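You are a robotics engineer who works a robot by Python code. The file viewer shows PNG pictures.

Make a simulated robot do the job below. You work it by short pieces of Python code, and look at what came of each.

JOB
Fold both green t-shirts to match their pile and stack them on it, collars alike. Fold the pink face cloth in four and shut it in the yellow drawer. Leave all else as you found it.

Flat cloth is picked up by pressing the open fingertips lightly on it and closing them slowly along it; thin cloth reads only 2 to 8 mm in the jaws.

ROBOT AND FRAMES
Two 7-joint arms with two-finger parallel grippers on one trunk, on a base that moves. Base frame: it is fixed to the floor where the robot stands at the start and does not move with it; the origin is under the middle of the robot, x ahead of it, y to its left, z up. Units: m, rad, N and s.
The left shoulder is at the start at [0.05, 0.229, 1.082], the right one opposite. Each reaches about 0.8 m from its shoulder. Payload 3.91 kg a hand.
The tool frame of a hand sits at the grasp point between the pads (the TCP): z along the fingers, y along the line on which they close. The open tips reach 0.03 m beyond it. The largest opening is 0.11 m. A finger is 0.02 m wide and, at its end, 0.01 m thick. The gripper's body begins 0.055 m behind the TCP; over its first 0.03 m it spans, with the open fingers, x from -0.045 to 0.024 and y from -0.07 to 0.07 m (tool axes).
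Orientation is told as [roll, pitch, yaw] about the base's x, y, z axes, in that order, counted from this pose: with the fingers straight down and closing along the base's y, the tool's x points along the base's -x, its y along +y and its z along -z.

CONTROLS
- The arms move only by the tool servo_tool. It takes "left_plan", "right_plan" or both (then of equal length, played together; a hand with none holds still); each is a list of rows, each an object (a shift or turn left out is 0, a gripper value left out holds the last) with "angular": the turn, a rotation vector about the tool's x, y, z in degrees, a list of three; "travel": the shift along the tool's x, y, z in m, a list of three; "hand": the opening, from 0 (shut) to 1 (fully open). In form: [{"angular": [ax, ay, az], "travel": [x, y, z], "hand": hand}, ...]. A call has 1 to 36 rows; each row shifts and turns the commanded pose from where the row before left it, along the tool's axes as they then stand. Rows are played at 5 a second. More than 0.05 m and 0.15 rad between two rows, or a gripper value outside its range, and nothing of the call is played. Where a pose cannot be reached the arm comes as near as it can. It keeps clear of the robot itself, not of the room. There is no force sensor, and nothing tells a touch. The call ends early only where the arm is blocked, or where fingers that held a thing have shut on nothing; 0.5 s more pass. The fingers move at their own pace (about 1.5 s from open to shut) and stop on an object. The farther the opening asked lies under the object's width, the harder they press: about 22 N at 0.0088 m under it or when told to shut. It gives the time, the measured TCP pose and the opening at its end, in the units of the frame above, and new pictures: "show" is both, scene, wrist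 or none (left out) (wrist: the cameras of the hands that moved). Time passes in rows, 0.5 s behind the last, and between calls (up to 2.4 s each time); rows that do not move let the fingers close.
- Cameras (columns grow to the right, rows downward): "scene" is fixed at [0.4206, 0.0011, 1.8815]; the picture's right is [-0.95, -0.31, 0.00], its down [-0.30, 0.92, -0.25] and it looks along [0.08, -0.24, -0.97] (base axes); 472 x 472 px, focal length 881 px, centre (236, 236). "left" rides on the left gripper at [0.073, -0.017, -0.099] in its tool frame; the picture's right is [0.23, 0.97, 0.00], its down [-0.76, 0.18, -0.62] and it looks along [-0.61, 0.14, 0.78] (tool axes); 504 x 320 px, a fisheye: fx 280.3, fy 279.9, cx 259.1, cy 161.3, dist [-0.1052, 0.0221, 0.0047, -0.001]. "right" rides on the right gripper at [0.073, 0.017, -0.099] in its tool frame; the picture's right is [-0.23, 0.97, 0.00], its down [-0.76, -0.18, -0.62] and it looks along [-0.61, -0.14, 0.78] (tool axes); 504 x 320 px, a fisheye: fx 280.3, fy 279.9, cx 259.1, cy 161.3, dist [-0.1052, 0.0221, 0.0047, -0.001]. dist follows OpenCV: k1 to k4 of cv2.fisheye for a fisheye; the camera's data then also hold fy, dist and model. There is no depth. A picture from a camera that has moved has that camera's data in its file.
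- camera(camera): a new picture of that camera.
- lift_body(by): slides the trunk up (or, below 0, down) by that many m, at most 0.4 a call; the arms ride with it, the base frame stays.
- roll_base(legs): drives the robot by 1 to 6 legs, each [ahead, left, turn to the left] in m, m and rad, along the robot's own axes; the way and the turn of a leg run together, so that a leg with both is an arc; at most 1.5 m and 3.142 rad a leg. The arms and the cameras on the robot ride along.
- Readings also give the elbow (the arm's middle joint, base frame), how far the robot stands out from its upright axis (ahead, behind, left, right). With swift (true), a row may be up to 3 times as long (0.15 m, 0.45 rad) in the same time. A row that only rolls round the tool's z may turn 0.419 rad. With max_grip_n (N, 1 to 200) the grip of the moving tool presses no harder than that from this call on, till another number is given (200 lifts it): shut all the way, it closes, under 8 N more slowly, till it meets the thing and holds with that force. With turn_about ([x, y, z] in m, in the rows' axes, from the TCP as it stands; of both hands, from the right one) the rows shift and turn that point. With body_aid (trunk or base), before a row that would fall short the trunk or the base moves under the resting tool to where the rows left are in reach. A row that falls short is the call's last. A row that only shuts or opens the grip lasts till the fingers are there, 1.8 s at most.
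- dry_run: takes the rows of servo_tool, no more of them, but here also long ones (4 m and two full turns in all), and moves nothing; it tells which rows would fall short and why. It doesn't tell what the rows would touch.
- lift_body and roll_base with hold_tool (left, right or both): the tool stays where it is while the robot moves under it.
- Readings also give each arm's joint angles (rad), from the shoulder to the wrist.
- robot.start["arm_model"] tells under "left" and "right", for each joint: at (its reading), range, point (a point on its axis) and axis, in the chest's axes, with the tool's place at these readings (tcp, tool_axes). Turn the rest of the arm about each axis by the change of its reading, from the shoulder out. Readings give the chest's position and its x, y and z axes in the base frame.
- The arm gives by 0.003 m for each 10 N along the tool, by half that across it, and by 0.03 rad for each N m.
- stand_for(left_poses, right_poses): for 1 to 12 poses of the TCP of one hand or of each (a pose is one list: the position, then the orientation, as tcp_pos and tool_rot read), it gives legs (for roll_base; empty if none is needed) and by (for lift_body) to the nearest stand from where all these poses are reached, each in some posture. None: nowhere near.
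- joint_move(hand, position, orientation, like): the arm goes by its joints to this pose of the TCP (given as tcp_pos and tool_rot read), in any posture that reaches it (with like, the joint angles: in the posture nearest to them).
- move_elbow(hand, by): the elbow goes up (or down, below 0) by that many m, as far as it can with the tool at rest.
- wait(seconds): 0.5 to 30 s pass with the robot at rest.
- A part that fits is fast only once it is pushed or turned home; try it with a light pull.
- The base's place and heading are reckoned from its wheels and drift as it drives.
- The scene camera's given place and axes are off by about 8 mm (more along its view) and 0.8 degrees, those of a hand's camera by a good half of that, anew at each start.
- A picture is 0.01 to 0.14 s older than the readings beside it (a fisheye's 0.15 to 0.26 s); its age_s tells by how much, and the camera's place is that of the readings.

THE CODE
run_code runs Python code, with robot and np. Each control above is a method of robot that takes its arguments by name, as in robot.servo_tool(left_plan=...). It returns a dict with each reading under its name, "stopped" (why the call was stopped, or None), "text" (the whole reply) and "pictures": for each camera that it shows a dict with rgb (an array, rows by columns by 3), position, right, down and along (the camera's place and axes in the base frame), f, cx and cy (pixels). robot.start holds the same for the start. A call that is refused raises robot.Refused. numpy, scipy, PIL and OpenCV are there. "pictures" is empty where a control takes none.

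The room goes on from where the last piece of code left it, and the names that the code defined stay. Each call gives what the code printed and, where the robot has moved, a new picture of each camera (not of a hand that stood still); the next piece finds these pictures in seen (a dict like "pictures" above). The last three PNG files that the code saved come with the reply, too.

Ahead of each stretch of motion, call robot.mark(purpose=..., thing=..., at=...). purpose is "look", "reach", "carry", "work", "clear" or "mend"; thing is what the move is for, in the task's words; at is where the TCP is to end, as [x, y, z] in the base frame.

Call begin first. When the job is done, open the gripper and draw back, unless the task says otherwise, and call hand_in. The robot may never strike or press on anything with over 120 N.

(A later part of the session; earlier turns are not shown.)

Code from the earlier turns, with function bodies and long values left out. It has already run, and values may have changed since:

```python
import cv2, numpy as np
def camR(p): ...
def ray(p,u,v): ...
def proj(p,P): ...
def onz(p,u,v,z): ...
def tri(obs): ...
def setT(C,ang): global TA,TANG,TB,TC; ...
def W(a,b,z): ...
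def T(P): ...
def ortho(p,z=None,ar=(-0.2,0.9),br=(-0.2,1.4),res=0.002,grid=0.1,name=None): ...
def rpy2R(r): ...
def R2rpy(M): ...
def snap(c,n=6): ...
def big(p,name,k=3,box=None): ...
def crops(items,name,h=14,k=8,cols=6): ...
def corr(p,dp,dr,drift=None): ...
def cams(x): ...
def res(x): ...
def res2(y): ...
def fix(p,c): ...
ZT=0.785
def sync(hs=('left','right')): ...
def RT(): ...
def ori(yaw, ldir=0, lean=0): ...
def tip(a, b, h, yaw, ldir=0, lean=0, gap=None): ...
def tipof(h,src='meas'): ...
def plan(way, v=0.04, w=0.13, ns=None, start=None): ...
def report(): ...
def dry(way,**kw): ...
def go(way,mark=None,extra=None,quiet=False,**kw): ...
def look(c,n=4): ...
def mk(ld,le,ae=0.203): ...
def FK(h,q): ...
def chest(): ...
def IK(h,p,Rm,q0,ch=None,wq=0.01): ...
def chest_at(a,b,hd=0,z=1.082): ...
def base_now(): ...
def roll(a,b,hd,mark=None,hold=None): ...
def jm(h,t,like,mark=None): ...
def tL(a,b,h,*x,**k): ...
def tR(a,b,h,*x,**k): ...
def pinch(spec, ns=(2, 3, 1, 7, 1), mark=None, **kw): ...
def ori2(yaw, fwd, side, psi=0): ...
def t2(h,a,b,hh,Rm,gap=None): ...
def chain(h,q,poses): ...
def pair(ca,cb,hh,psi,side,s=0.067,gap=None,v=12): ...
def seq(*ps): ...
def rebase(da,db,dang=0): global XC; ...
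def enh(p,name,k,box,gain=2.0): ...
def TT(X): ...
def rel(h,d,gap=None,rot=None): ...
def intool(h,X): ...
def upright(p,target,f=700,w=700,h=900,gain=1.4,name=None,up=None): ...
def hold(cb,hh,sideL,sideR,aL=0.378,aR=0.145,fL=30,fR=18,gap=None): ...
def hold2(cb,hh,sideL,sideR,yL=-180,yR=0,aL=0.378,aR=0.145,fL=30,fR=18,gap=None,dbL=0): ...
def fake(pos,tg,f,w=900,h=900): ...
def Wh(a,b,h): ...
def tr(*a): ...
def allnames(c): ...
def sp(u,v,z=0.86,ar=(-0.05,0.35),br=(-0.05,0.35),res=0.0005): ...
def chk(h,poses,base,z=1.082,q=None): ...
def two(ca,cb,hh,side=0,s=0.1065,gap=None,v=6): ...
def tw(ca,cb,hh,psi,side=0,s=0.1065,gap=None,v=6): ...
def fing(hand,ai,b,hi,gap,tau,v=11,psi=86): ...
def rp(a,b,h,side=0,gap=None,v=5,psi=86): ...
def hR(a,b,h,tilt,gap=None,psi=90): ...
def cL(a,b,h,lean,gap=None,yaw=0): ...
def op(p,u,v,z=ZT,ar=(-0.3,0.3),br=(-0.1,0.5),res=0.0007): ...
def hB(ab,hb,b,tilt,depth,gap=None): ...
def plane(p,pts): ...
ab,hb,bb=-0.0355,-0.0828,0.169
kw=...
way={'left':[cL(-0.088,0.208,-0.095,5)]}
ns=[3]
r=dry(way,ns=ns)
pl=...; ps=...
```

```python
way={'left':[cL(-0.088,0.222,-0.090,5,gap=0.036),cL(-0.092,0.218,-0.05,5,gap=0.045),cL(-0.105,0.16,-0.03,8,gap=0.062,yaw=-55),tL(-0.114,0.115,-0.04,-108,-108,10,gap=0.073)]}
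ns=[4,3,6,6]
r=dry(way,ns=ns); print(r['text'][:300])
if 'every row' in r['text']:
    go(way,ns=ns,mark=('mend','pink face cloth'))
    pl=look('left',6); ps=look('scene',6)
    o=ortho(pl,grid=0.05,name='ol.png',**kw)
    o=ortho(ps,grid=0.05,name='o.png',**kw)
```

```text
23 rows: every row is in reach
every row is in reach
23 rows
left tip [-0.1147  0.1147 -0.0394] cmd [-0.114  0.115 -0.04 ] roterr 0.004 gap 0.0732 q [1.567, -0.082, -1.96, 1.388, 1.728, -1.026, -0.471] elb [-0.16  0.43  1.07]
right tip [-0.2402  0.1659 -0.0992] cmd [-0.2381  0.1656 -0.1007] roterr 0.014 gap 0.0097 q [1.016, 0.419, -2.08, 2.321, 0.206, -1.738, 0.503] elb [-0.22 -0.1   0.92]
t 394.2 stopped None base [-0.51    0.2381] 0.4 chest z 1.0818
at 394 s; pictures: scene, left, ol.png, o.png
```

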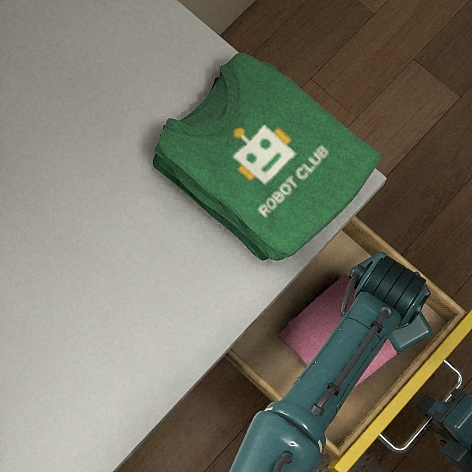

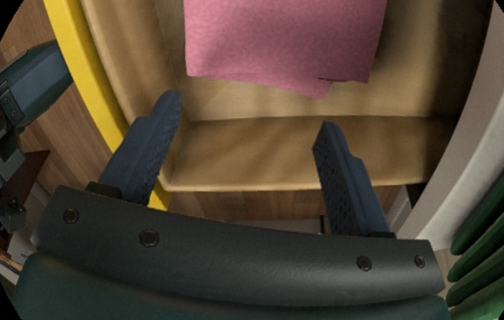

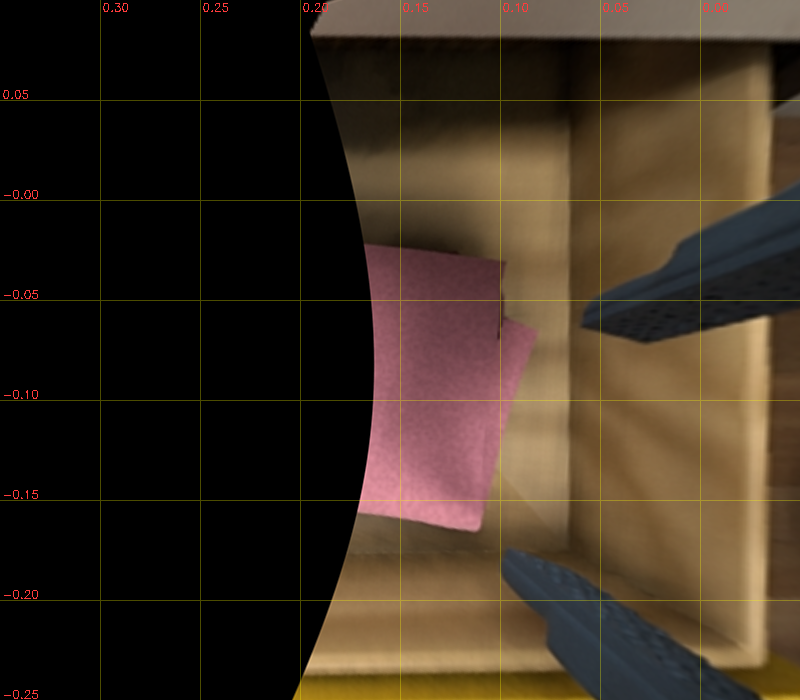

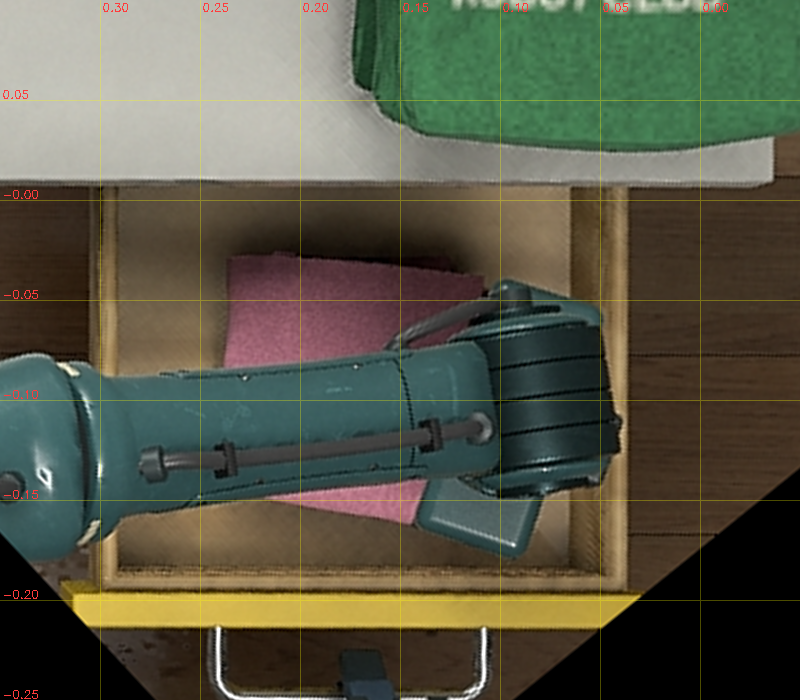

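```python
def span(N,F,lean=10):
    # N, F: (a,b,h) of the near and the far fingertip
    N=np.array(N);F=np.array(F);d=F-N;L=np.linalg.norm(d);C=(N+F)/2
    psi=90+np.degrees(np.arctan2(d[1],d[0])); side=np.degrees(np.arcsin(-d[2]/L))
    return t2('left',C[0],C[1],C[2],ori2(-180,-lean,side,psi),L-0.01)
N0=(-0.147,0.124,-0.1035);F0=(-0.072,0.089,-0.111)
t=span(N0,F0); 
for s in (-1,1): print(TT(t[0]+t[1]@np.array([0,s*(t[2]/2+0.005),0.03])))
for y in (-0.07,0.07):
    for x in (-0.045,-0.024,0.024): print((x,y),TT(t[0]+t[1]@np.array([x,y,-0.055])))
up=lambda P,d:(P[0],P[1],P[2]+d)
way={'left':[span(up(N0,0.018),up(F0,0.018)),span(N0,F0)]}
ns=[4,3]
r=dry(way,ns=ns); print(r['text'][:300])
```

```text
[-0.414  0.249 -0.077]
[ 0.195 -0.036 -0.138]
(-0.045, -0.07) [-0.178  0.106 -0.01 ]
(-0.024, -0.07) [-0.169  0.125 -0.013]
(0.024, -0.07) [-0.15   0.168 -0.022]
(-0.045, 0.07) [-0.051  0.047 -0.022]
(-0.024, 0.07) [-0.043  0.066 -0.026]
(0.024, 0.07) [-0.024  0.109 -0.034]
7 rows: every row is in reach
every row is in reach
at 394 s; pictures: scene
```

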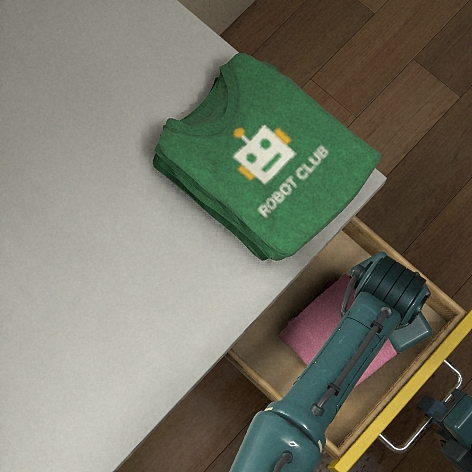

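```python
go(way,ns=ns,mark=('mend','pink face cloth'))
pl=look('left',6)
enh(pl,'e2.png',3,(60,0,460,260),gain=1.4)
```

```text
7 rows
left tip [-0.11    0.1064 -0.1034] cmd [-0.1095  0.1065 -0.1072] roterr 0.003 gap 0.0732 q [1.384, -0.197, -1.979, 1.068, 1.794, -1.094, -0.792] elb [-0.17  0.39  1.02]
right tip [-0.2401  0.1659 -0.0994] cmd [-0.2381  0.1656 -0.1007] roterr 0.014 gap 0.0097 q [1.018, 0.419, -2.079, 2.325, 0.209, -1.74, 0.501] elb [-0.22 -0.1   0.92]
t 395.9 stopped None base [-0.51    0.2381] 0.4 chest z 1.0806
at 396 s; pictures: scene, left, e2.png
```

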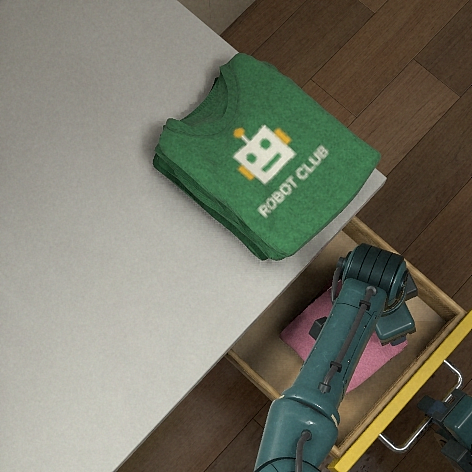

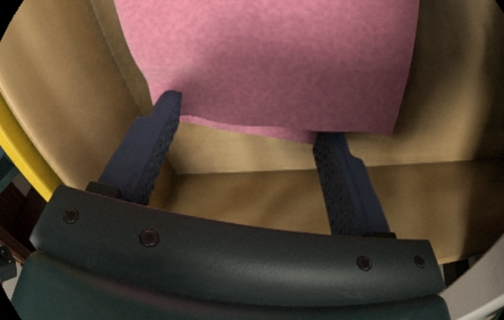

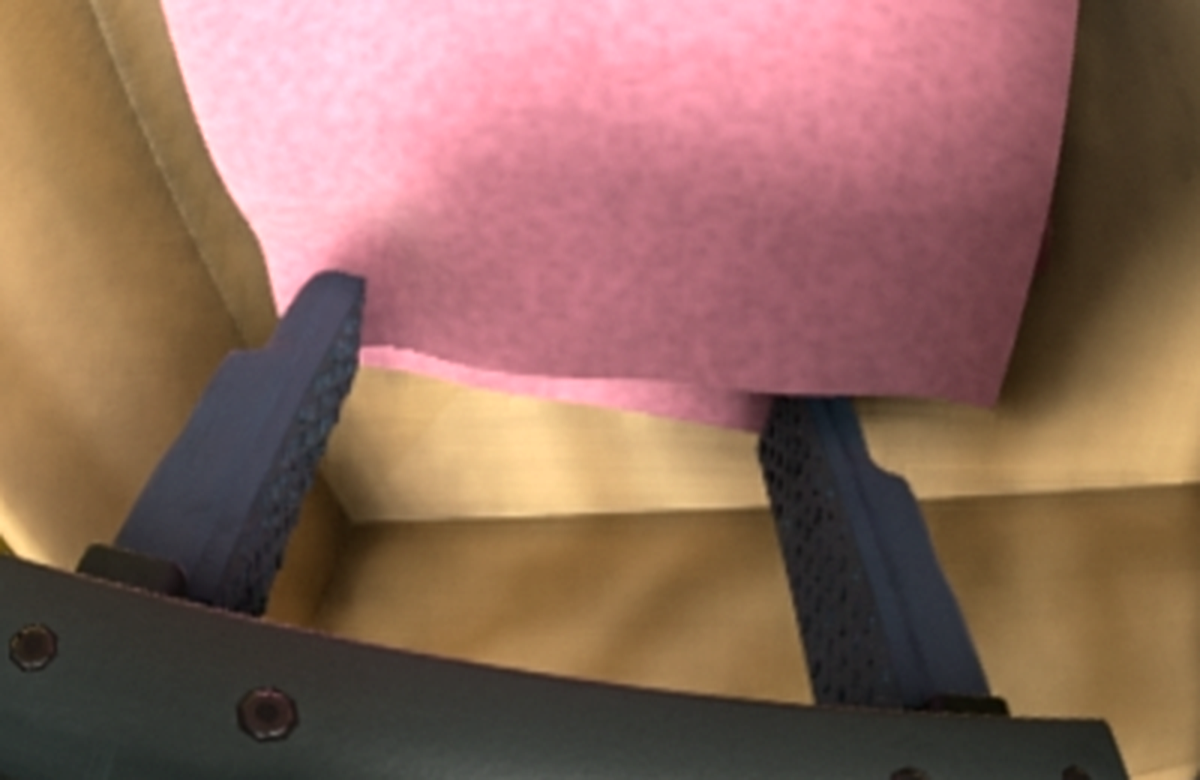

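```python
N1=(-0.156,0.124,-0.1018);F1=(-0.053,0.099,-0.1092)
way={'left':[span(up(N0,0.0017),up(F0,0.0018)),span(N1,F1),span((-0.156,0.118,-0.085),(-0.053,0.090,-0.09)),span((-0.156,0.125,-0.035),(-0.053,0.100,-0.035))]}
ns=[1,7,3,4]
r=dry(way,ns=ns); print(r['text'][:300])
if 'every row' in r['text']:
    go(way,ns=ns,mark=('mend','pink face cloth'))
    pl=look('left',6); ps=look('scene',6)
    o=ortho(pl,grid=0.05,name='ol.png',**kw)
    o=ortho(ps,grid=0.05,name='o.png',**kw)
    enh(pl,'e2.png',4,(140,0,440,160),gain=1.4)
```

```text
15 rows: every row is in reach
every row is in reach
15 rows
left tip [-0.1041  0.1124 -0.0342] cmd [-0.1045  0.1125 -0.035 ] roterr 0.004 gap 0.0961 q [1.588, -0.093, -1.969, 1.36, 1.754, -1.019, -0.422] elb [-0.16  0.42  1.08]
right tip [-0.2404  0.1659 -0.0993] cmd [-0.2381  0.1656 -0.1007] roterr 0.013 gap 0.0097 q [1.018, 0.419, -2.079, 2.325, 0.208, -1.742, 0.503] elb [-0.22 -0.1   0.92]
t 399.3 stopped None base [-0.51    0.2381] 0.4 chest z 1.0807
at 399 s; pictures: scene, left, ol.png, o.png, e2.png
```

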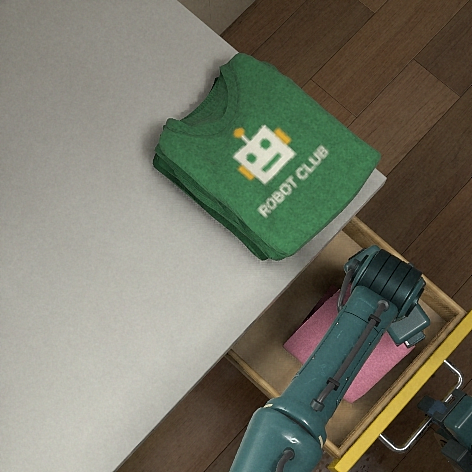

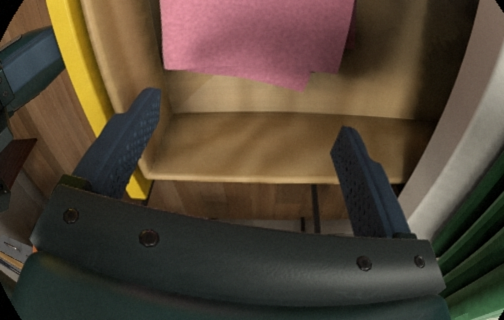

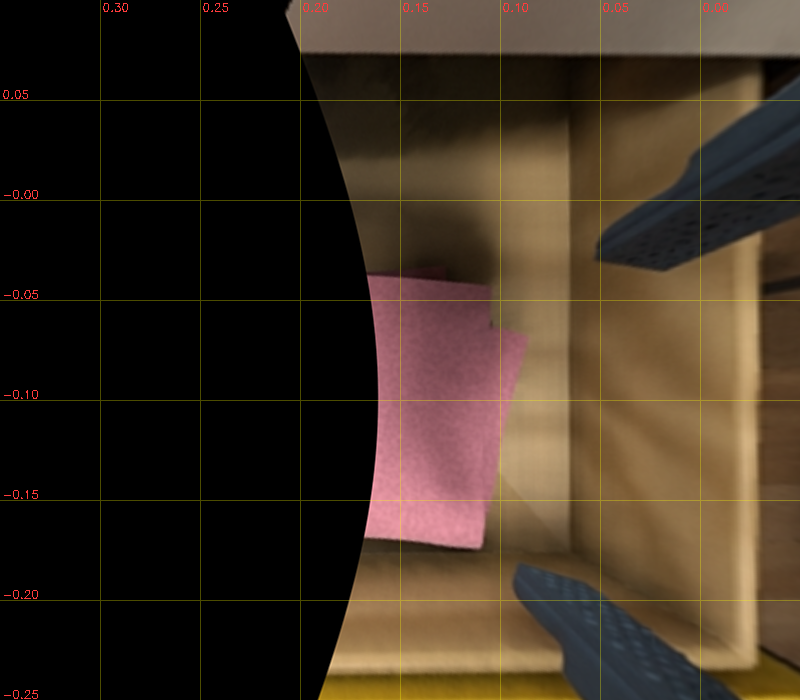

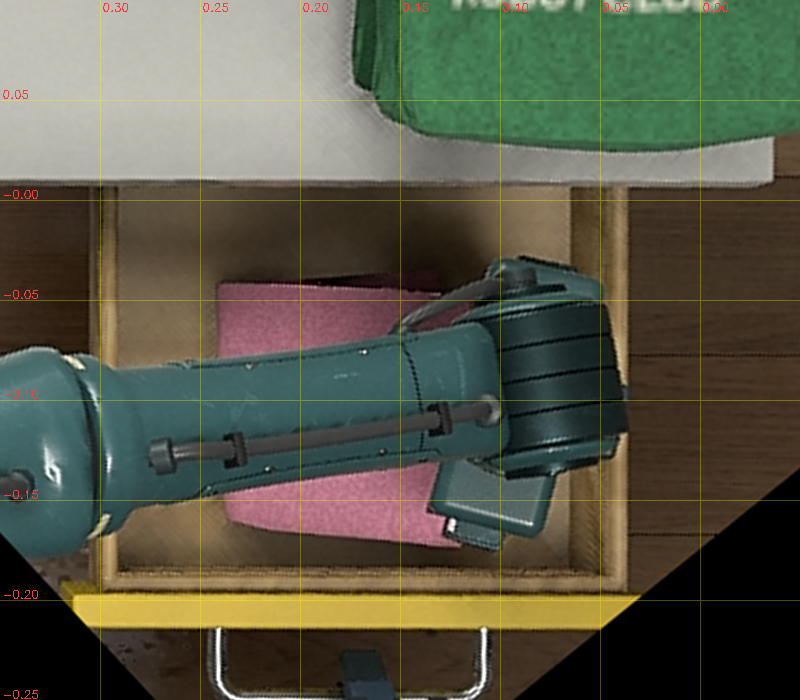

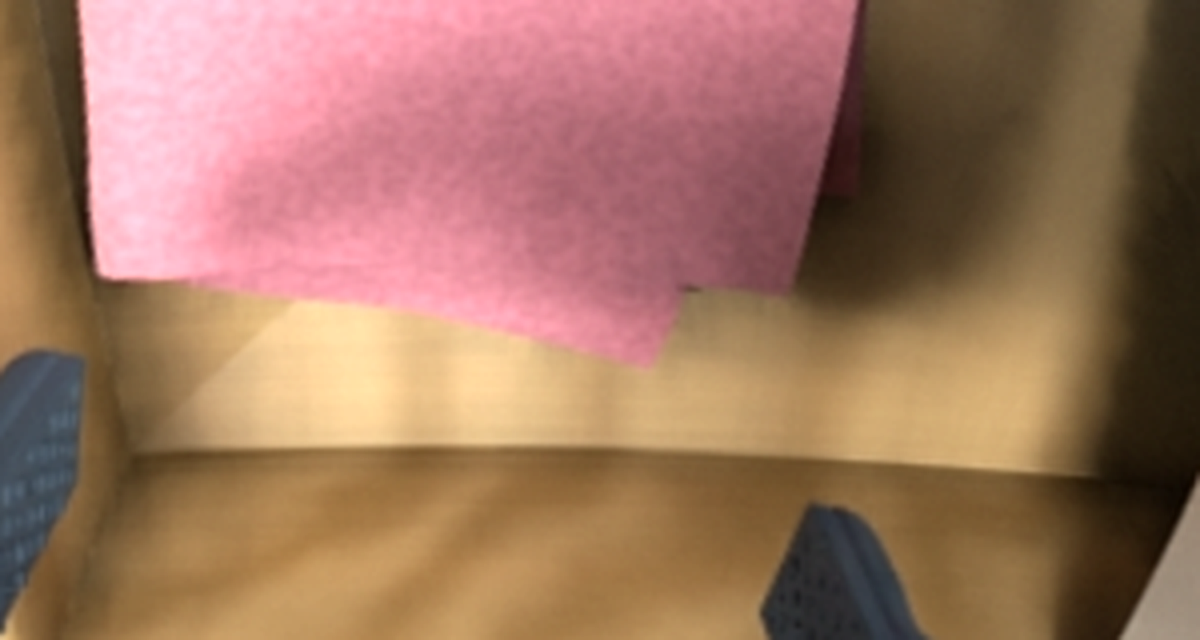

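```python
way={'left':[tL(-0.10,0.17,0.03,-98,-98,8,gap=0.07),tL(-0.09,0.385,0.10,-90,-90,5,gap=0.04)]}
ns=[4,6]
r=dry(way,ns=ns); print(r['text'][:300])
if 'every row' in r['text']:
    go(way,ns=ns,mark=('clear','pink face cloth'))
    pl=look('left',8); ps=look('scene',12)
    kw=dict(z=ZT-0.10,ar=(-0.22,0.03),br=(0.03,0.32),res=0.0003)
    o=ortho(pl,grid=0.02,name='ol.png',**kw)
    o=ortho(ps,grid=0.02,name='o.png',**kw)
    enh(ps,'e.png',7,(275,250,425,410),gain=1.3)
```

```text
10 rows: every row is in reach
every row is in reach
10 rows
left tip [-0.0903  0.3856  0.1003] cmd [-0.09   0.385  0.1  ] roterr 0.008 gap 0.0397 q [1.974, 0.723, -1.986, 1.936, 1.852, -1.255, -0.469] elb [-0.24  0.66  1.17]
right tip [-0.2403  0.1659 -0.0994] cmd [-0.2381  0.1656 -0.1007] roterr 0.014 gap 0.0097 q [1.018, 0.419, -2.079, 2.327, 0.209, -1.738, 0.503] elb [-0.22 -0.1   0.92]
t 401.7 stopped None base [-0.51   0.238] 0.4 chest z 1.0804
at 402 s; pictures: scene, left, ol.png, o.png, e.png
```

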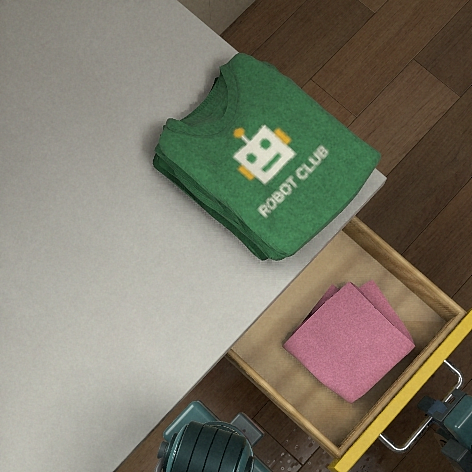

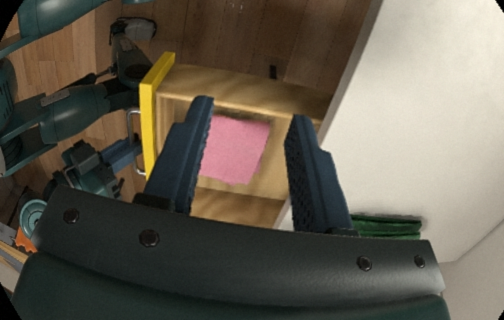

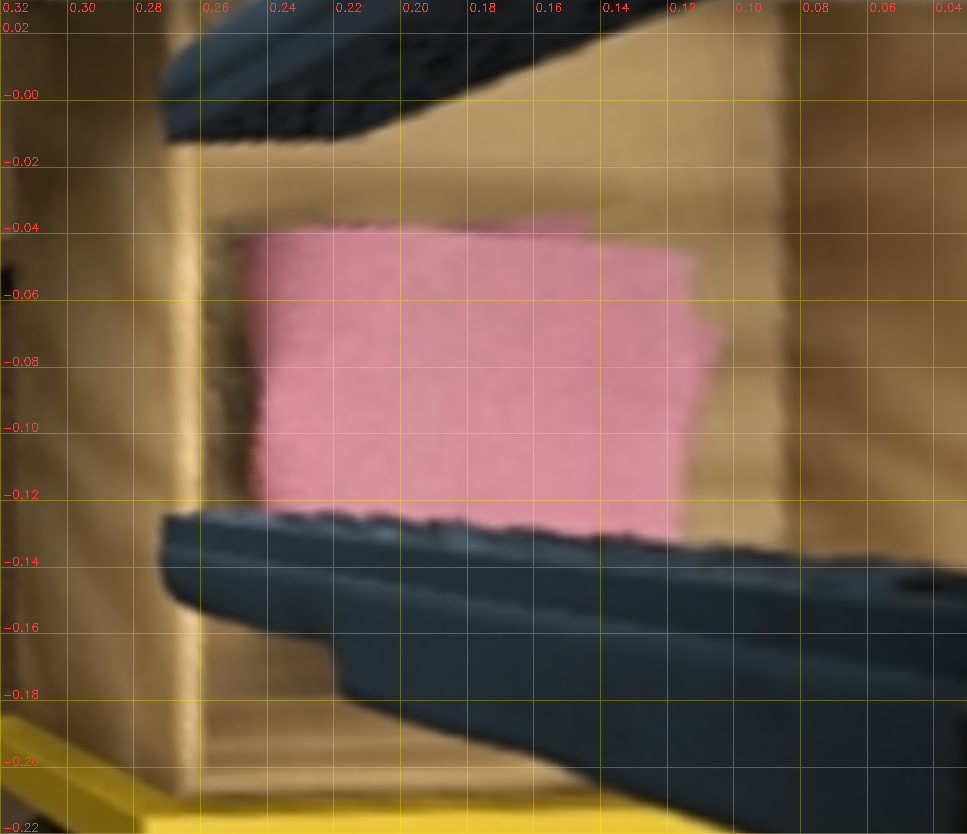

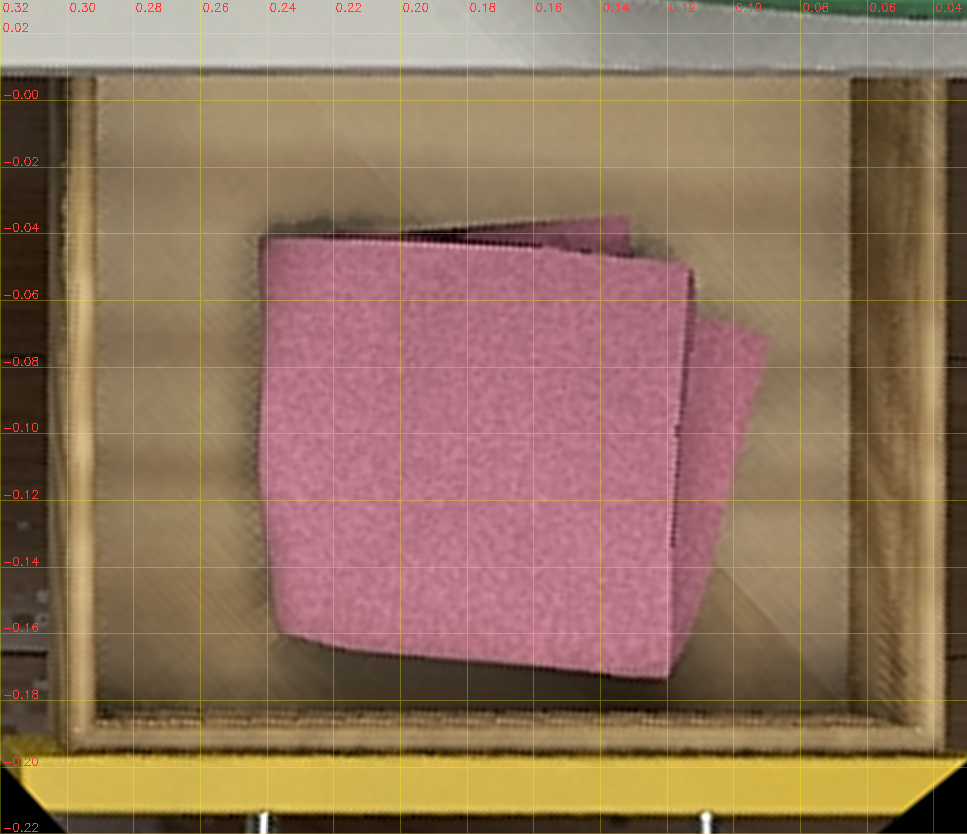

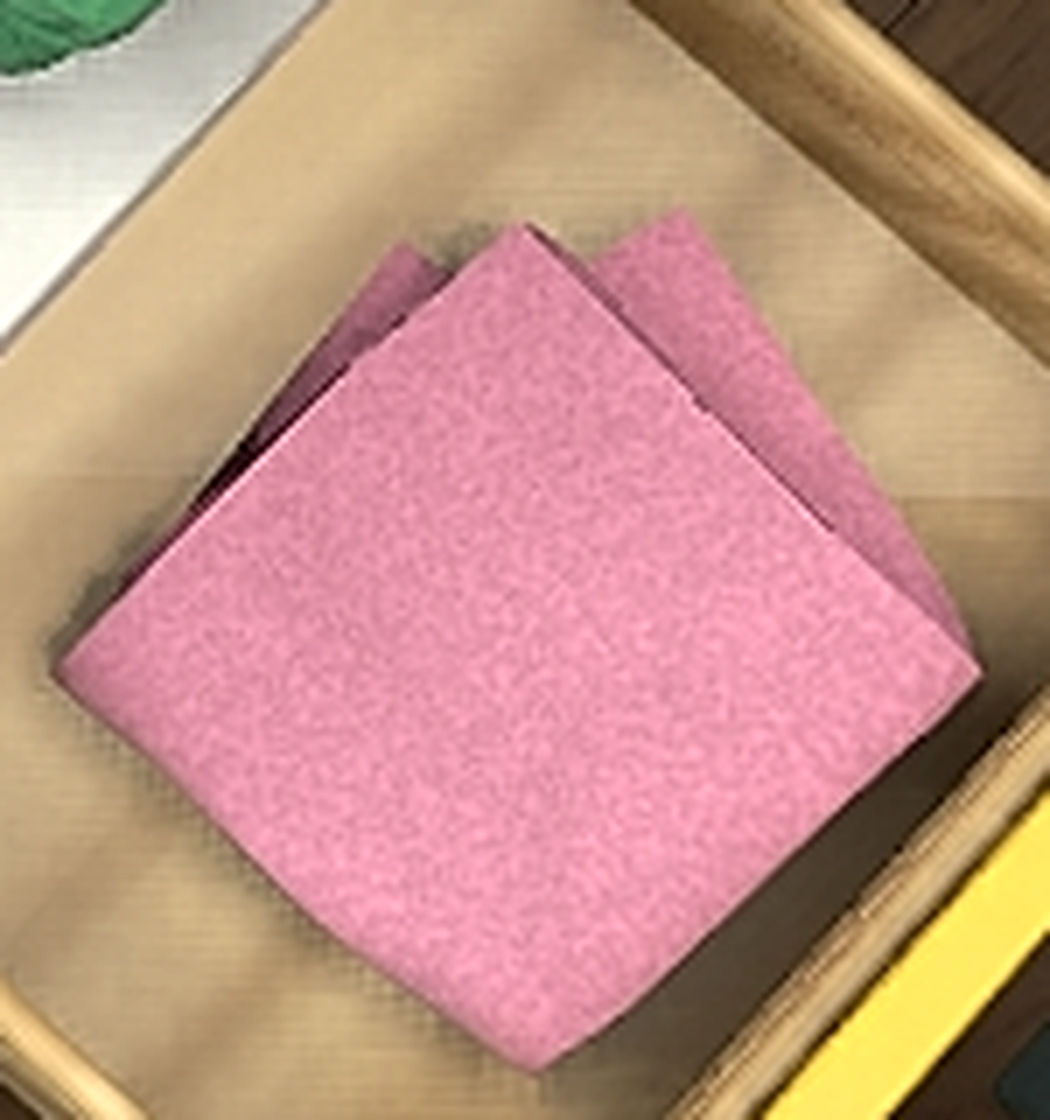

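```python
def rq(a,b,h,gap=None,v=-8,psi=82,side=0): return t2('right',a,b,h,ori2(0,v,side,psi),gap)
way={'right':[hB(ab-0.2115,hb+0.002,0.166,32,0.014,gap=0.028),hB(ab-0.2115,hb+0.002,0.166,28,-0.018),hR(-0.247,0.166,-0.008,12),hR(-0.185,0.145,0.008,4),rq(-0.10,0.108,-0.015,gap=0.028),rq(-0.091,0.104,-0.06)]}
ns=[3,3,4,3,4,3]
r=dry(way,ns=ns); print(r['text'][:400])
t=rq(-0.091,0.103,-0.111)
for y in (-0.07,0.07):
    for x in (-0.024,0.024): print((x,y),TT(t[0]+t[1]@np.array([x,y,-0.055])))
print('cam',TT(t[0]+t[1]@np.array([0.073,0.017,-0.099])))
```

```text
20 rows: right hand would fall short: row 6, 7, 8 (row 6: the arm would meet the robot's body; short by 0.013 m and 0.017 rad; another posture of the arm reaches the last pose; with body_aid the robot looks for a place from which the rows are in reach)
right hand would fall short: row 6, 7, 8 (row 6: the arm would meet the robot's body; short by 0.013 m and 0.017 rad; another posture of the arm reaches the last pose; with body_aid the robot looks for a place from which the rows are in reach)
(-0.024, -0.07) [-0.017  0.129 -0.037]
(0.024, -0.07) [-0.023  0.081 -0.03 ]
(-0.024, 0.07) [-0.155  0.148 -0.037]
(0.024, 0.07) [-0.162  0.101 -0.03 ]
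cam [-0.115  0.052  0.02 ]
at 402 s; pictures: scene
```

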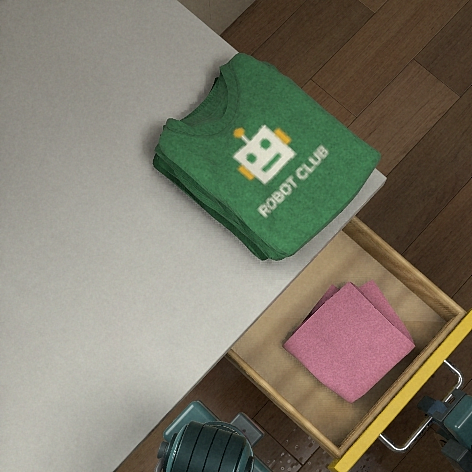

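```python
way={'right':[hB(ab-0.2115,hb+0.002,0.166,29,0.014,gap=0.028),hB(ab-0.2115,hb+0.002,0.160,17,-0.016),hR(-0.240,0.150,-0.008,8),hR(-0.185,0.135,0.008,3),rq(-0.10,0.108,-0.015,gap=0.028),rq(-0.091,0.104,-0.06)]}
ns=[3,3,4,3,4,3]
r=dry(way,ns=ns); print(r['text'][:400])
if 'every row' in r['text']:
    go(way,ns=ns,mark=('mend','pink face cloth'))
    pr=look('right',6); pl=look('left',4)
    kw=dict(z=ZT-0.112,ar=(-0.22,0.03),br=(0.03,0.25),res=0.0003)
    o=ortho(pr,grid=0.02,name='or.png',**kw)
```

```text
20 rows: every row is in reach
every row is in reach
20 rows
left tip [-0.0903  0.3852  0.1   ] cmd [-0.09   0.385  0.1  ] roterr 0.006 gap 0.0397 q [1.976, 0.719, -1.986, 1.934, 1.854, -1.258, -0.468] elb [-0.24  0.66  1.17]
right tip [-0.0915  0.104  -0.0672] cmd [-0.091  0.104 -0.067] roterr 0.003 gap 0.0278 q [1.262, 0.565, -1.642, 1.761, 1.241, -1.527, -0.192] elb [-0.2  -0.14  1.  ]
t 406.7 stopped None base [-0.51    0.2381] 0.4 chest z 1.0793
at 407 s; pictures: scene, right, or.png
```

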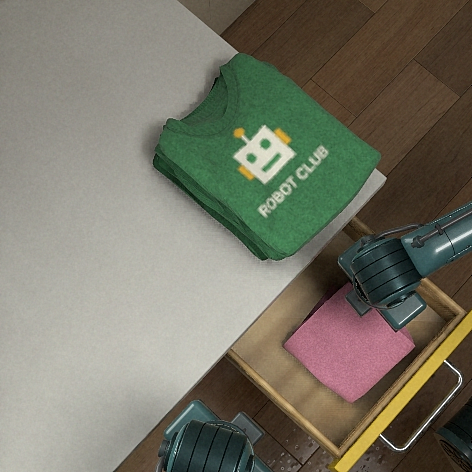

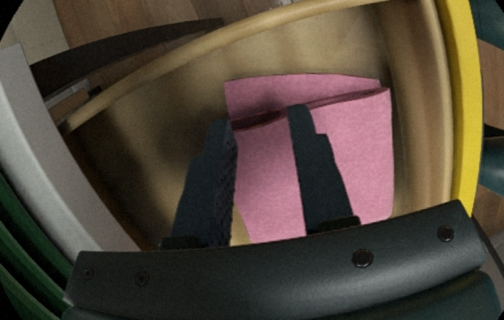

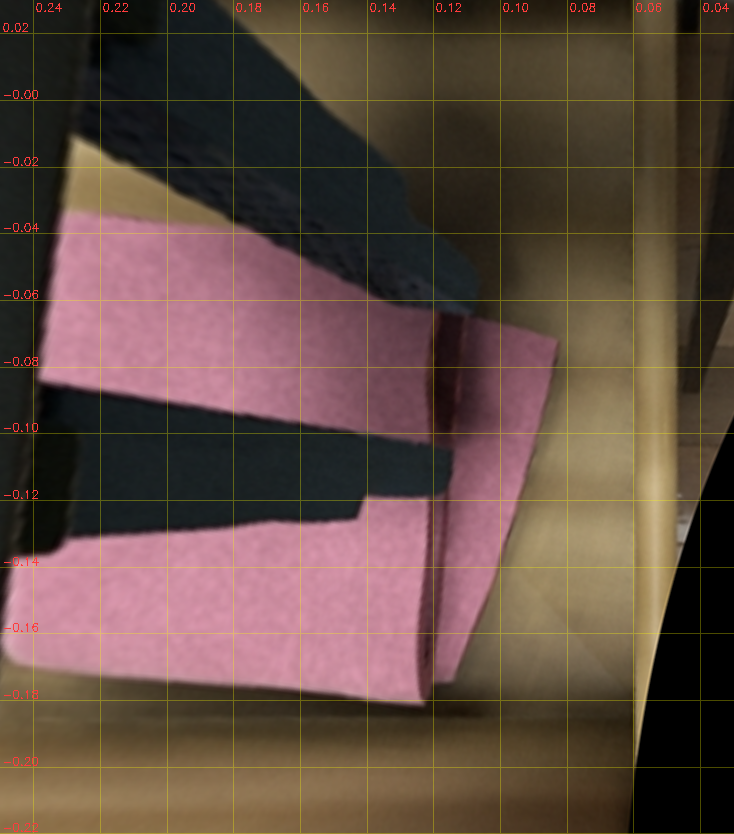

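```python
pr=look('right',12)
ur=upright(pr,W(-0.115,0.115,ZT-0.108),f=1000,w=1100,h=700,name='ur.png',gain=1.7)
enh(pr,'e.png',6,(205,55,410,150),gain=1.9)
print(TT(pr['position']))
```

```text
[-0.116  0.05   0.067]
at 407 s; pictures: ur.png, e.png
```

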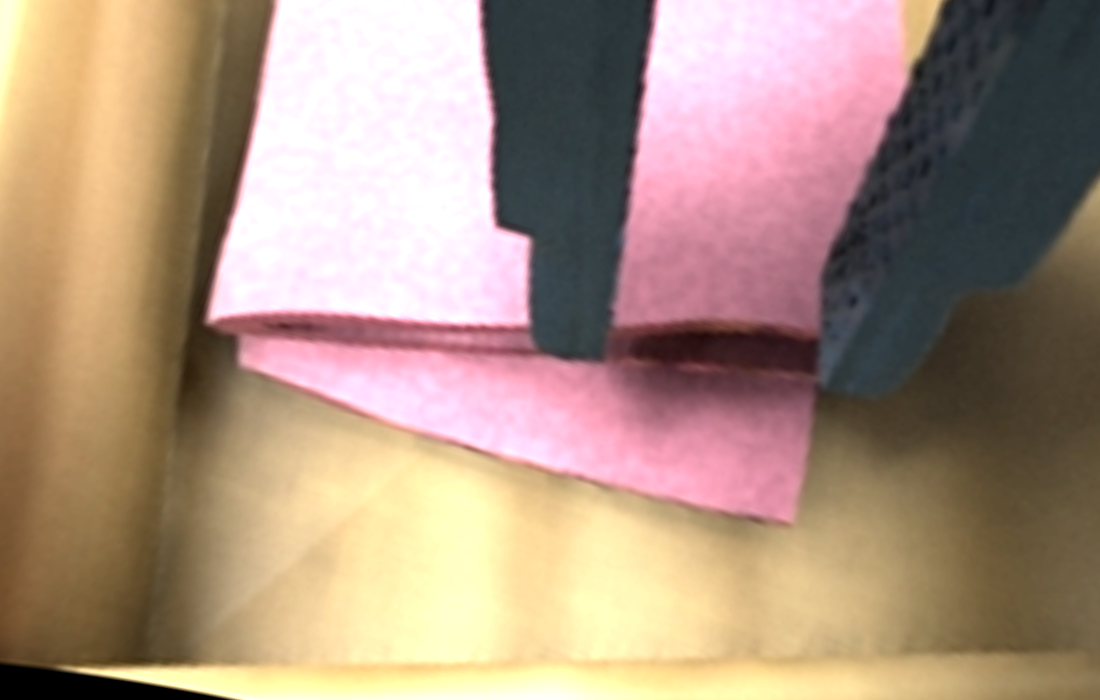

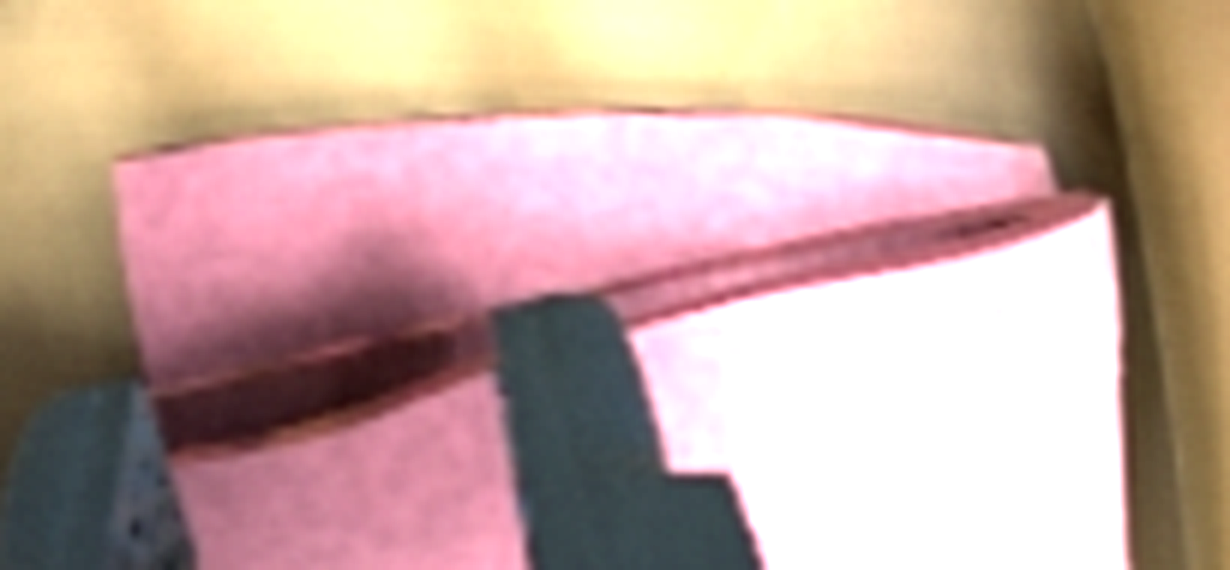

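```python
pr_side=pr
def rb(a,b,h,side=0,gap=None,yaw=-3,fwd=0):
    # closing along b; side>0: fingers point to +b
    return t2('right',a,b,h,ori2(0,fwd,side,yaw),gap)
t=rb(-0.108,0.13,-0.07,10); print('finger dir',np.round(T(t[0]+t[1][:,2])-T(t[0]),2),'cam',TT(t[0]+t[1]@np.array([0.073,0.017,-0.099])))
way={'right':[rb(-0.105,0.118,-0.055,0,gap=0.036,yaw=45),rb(-0.108,0.131,-0.066,0,gap=0.038)]}
ns=[4,5]
r=dry(way,ns=ns); print(r['text'][:400])
if 'every row' in r['text']:
    go(way,ns=ns,mark=('mend','pink face cloth'))
    pr=look('right',10); pl=look('left',4)
    o=ortho(pr,grid=0.02,name='or.png',**kw)
    enh(pr,'e.png',3,(90,0,450,230),gain=1.5)
    print(TT(pr['position']))
```

```text
finger dir [ 0.01  0.17 -0.98] cam [-0.181  0.128  0.053]
13 rows: every row is in reach
every row is in reach
13 rows
left tip [-0.0903  0.385   0.1005] cmd [-0.09   0.385  0.1  ] roterr 0.006 gap 0.0397 q [1.976, 0.719, -1.986, 1.932, 1.854, -1.258, -0.468] elb [-0.24  0.66  1.17]
right tip [-0.1084  0.1303 -0.0727] cmd [-0.108  0.131 -0.073] roterr 0.005 gap 0.0359 q [1.093, 0.597, -1.468, 1.841, 1.147, -1.517, 1.293] elb [-0.22 -0.15  0.96]
t 409.8 stopped None base [-0.51    0.2381] 0.4 chest z 1.0795
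[-0.181  0.152  0.053]
at 410 s; pictures: scene, right, or.png, e.png
```

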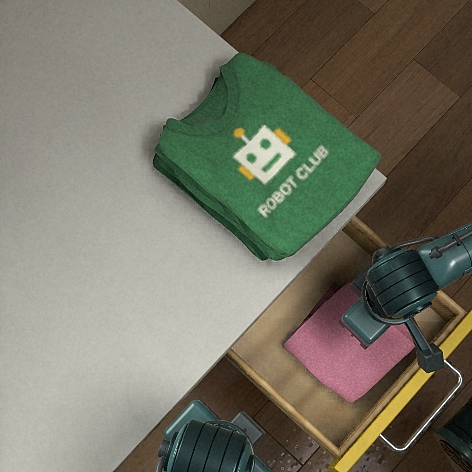

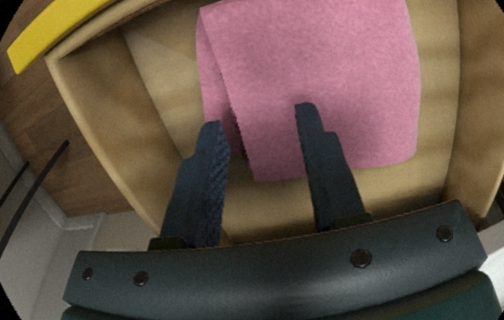

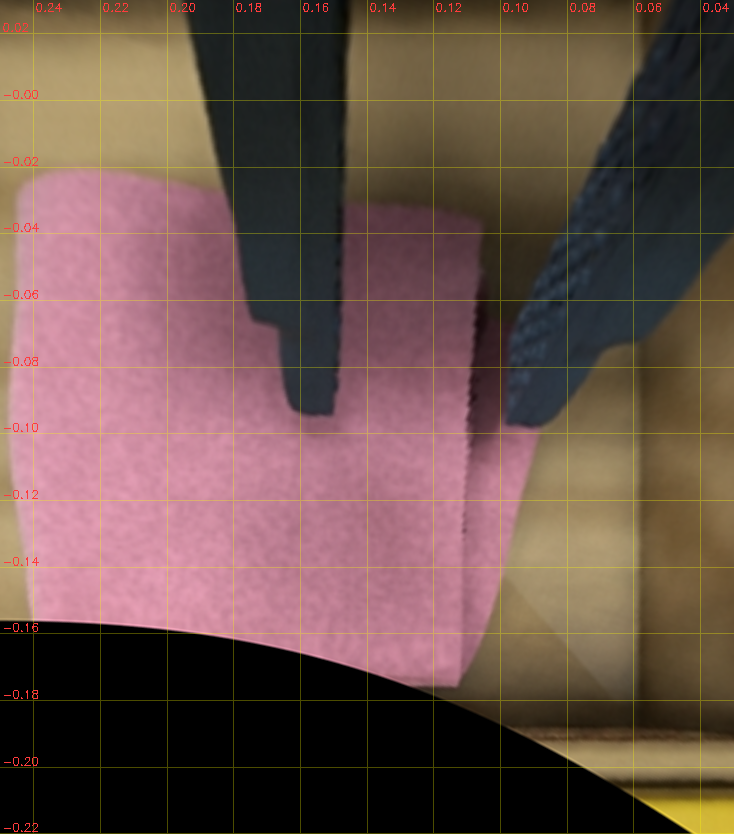

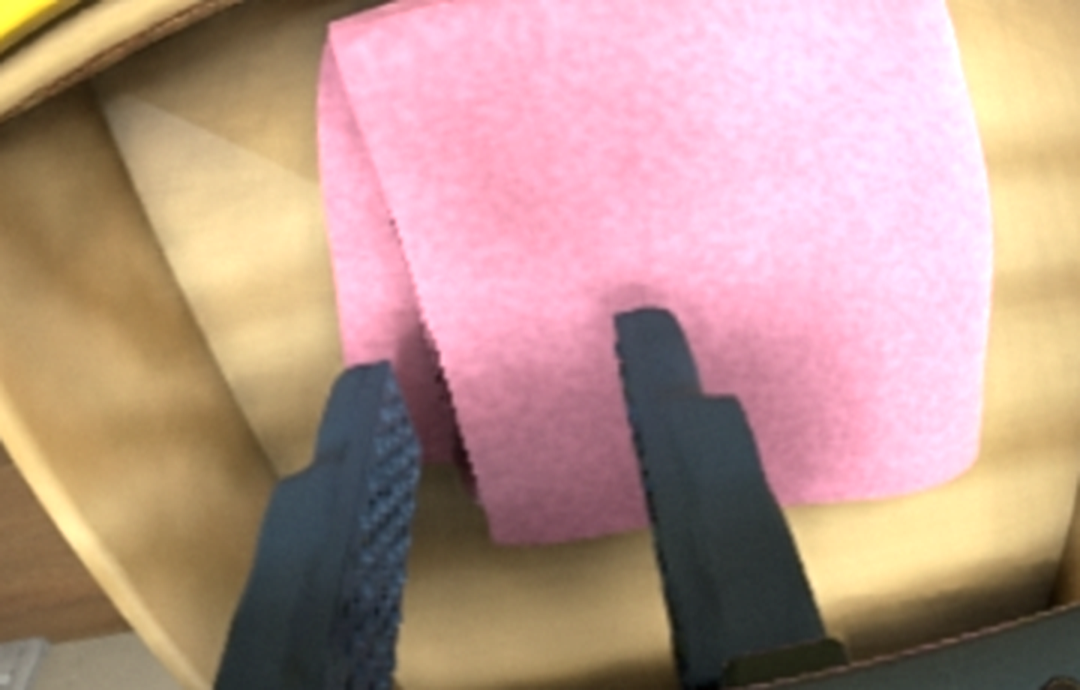

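```python
way={'right':[rb(-0.108,0.1265,-0.090,0,gap=0.038),rb(-0.108,0.1265,-0.104,0,gap=0.038)]}
ns=[2,3]
r=dry(way,ns=ns); print(r['text'][:400])
if 'every row' in r['text']:
    go(way,ns=ns,mark=('mend','pink face cloth'))
    pr=look('right',6)
    enh(pr,'e.png',4,(120,20,400,220),gain=1.5)
```

```text
5 rows: every row is in reach
every row is in reach
5 rows
left tip [-0.0905  0.3852  0.1003] cmd [-0.09   0.385  0.1  ] roterr 0.006 gap 0.0397 q [1.976, 0.719, -1.986, 1.932, 1.854, -1.258, -0.468] elb [-0.24  0.66  1.17]
right tip [-0.108   0.1266 -0.1079] cmd [-0.108   0.1265 -0.111 ] roterr 0.005 gap 0.0386 q [1.031, 0.595, -1.492, 1.785, 1.087, -1.443, 1.26] elb [-0.23 -0.15  0.94]
t 411.5 stopped None base [-0.51    0.2381] 0.4 chest z 1.0795
at 411 s; pictures: scene, right, e.png
```

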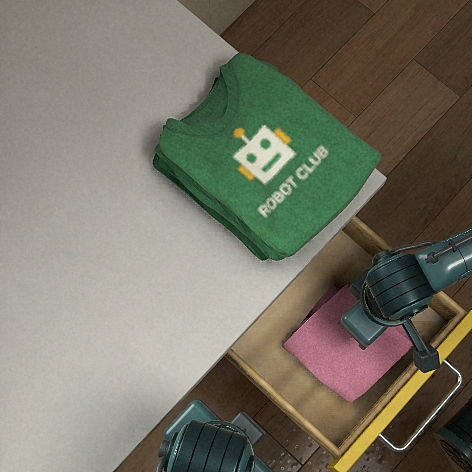

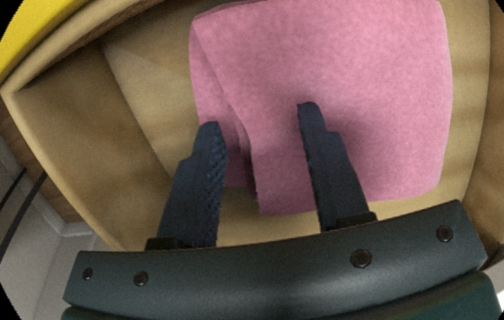

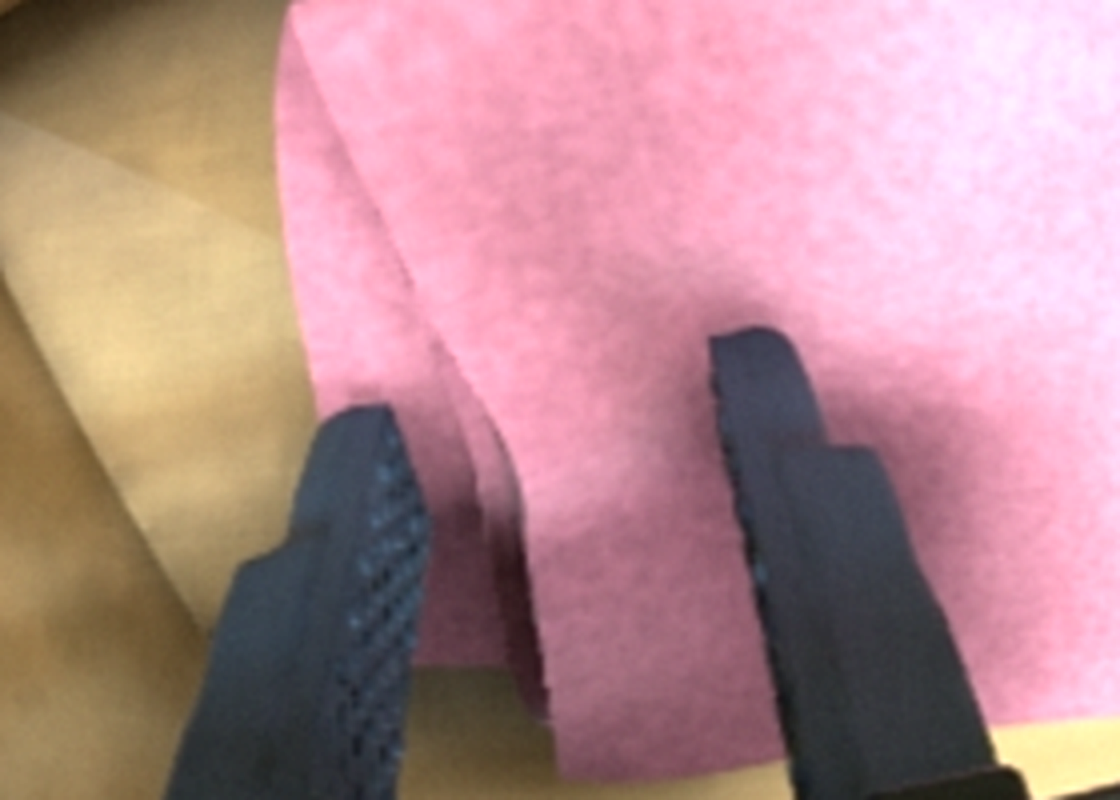

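```python
def inn(a,bi,hi,gap,tau,g=None):
    d=gap/2+0.005; t=np.radians(tau)
    return rb(a,bi-d*np.cos(t),hi-d*np.sin(t),tau,gap=gap if g is None else g)
way={'right':[inn(-0.099,0.165,-0.102,0.038,1),inn(-0.099,0.165,-0.102,0.038,4),inn(-0.099,0.165,-0.1015,0.008,4,g=0.006),(None,None,0)]}
ns=[3,2,7,1]
r=dry(way,ns=ns); print(r['text'][:400])
if 'every row' in r['text']:
    go(way,ns=ns,mark=('mend','pink face cloth'))
    pr=look('right',6)
    enh(pr,'e.png',3,(90,0,450,230),gain=1.5)
```

```text
13 rows: every row is in reach
every row is in reach
13 rows
left tip [-0.0905  0.3851  0.1005] cmd [-0.09   0.385  0.1  ] roterr 0.006 gap 0.0397 q [1.976, 0.719, -1.986, 1.932, 1.854, -1.258, -0.468] elb [-0.24  0.66  1.17]
right tip [-0.099   0.1546 -0.1076] cmd [-0.099   0.156  -0.1091] roterr 0.003 gap 0.0116 q [1.019, 0.543, -1.463, 1.738, 1.096, -1.405, 1.248] elb [-0.22 -0.13  0.94]
t 415.3 stopped None base [-0.51   0.238] 0.4 chest z 1.0795
at 415 s; pictures: scene, right, e.png
```

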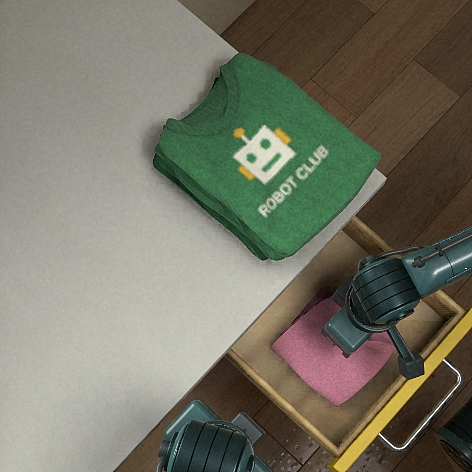

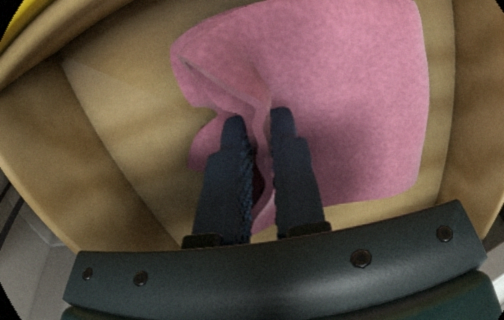

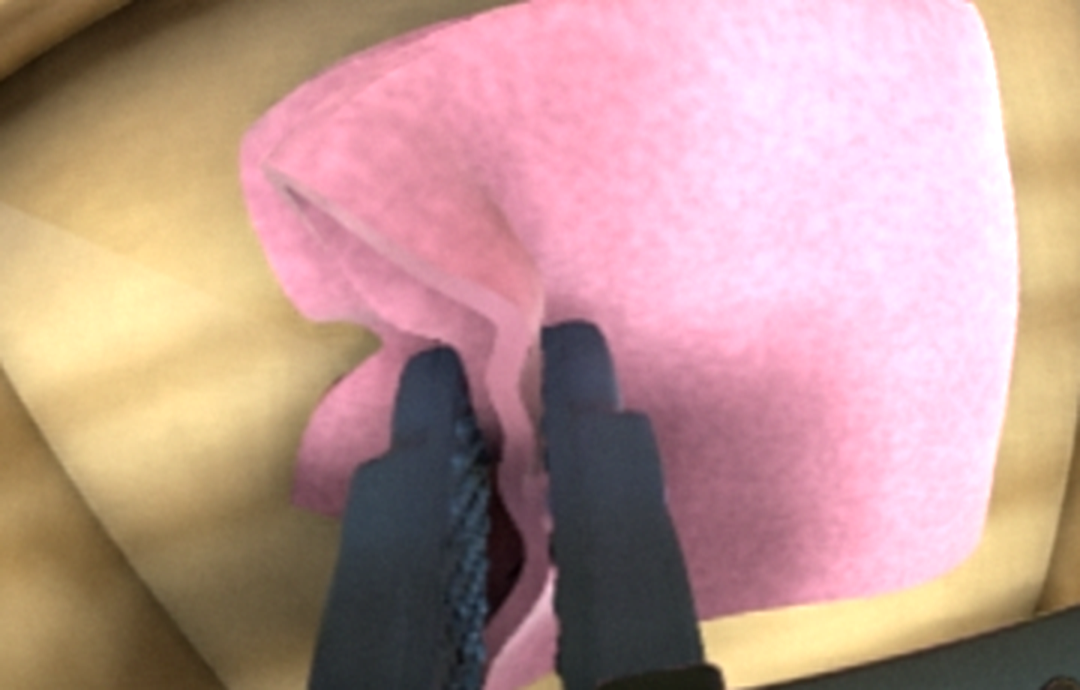

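```python
way={'right':[rb(-0.099,0.162,-0.068,0)]}
ns=[4]
r=dry(way,ns=ns); print(r['text'][:400])
if 'every row' in r['text']:
    go(way,ns=ns,mark=('mend','pink face cloth'))
    pr=look('right',6); pl=look('left',6); ps=look('scene',6)
    enh(pr,'e.png',3,(90,0,450,230),gain=1.5)
    ul=upright(pl,W(-0.10,0.17,ZT-0.09),f=1500,w=800,h=600,name='ul.png',gain=1.3)
    enh(ps,'e2.png',6,(260,270,420,420),gain=1.3)
```

```text
4 rows: every row is in reach
every row is in reach
4 rows
left tip [-0.0902  0.3851  0.1004] cmd [-0.09   0.385  0.1  ] roterr 0.006 gap 0.0397 q [1.976, 0.719, -1.986, 1.932, 1.854, -1.258, -0.468] elb [-0.24  0.66  1.17]
right tip [-0.0995  0.1618 -0.0746] cmd [-0.099  0.162 -0.075] roterr 0.002 gap 0.0113 q [1.082, 0.494, -1.45, 1.763, 1.127, -1.536, 1.306] elb [-0.21 -0.12  0.95]
t 416.6 stopped None base [-0.51    0.2381] 0.4 chest z 1.0795
at 417 s; pictures: scene, right, e.png, ul.png, e2.png
```

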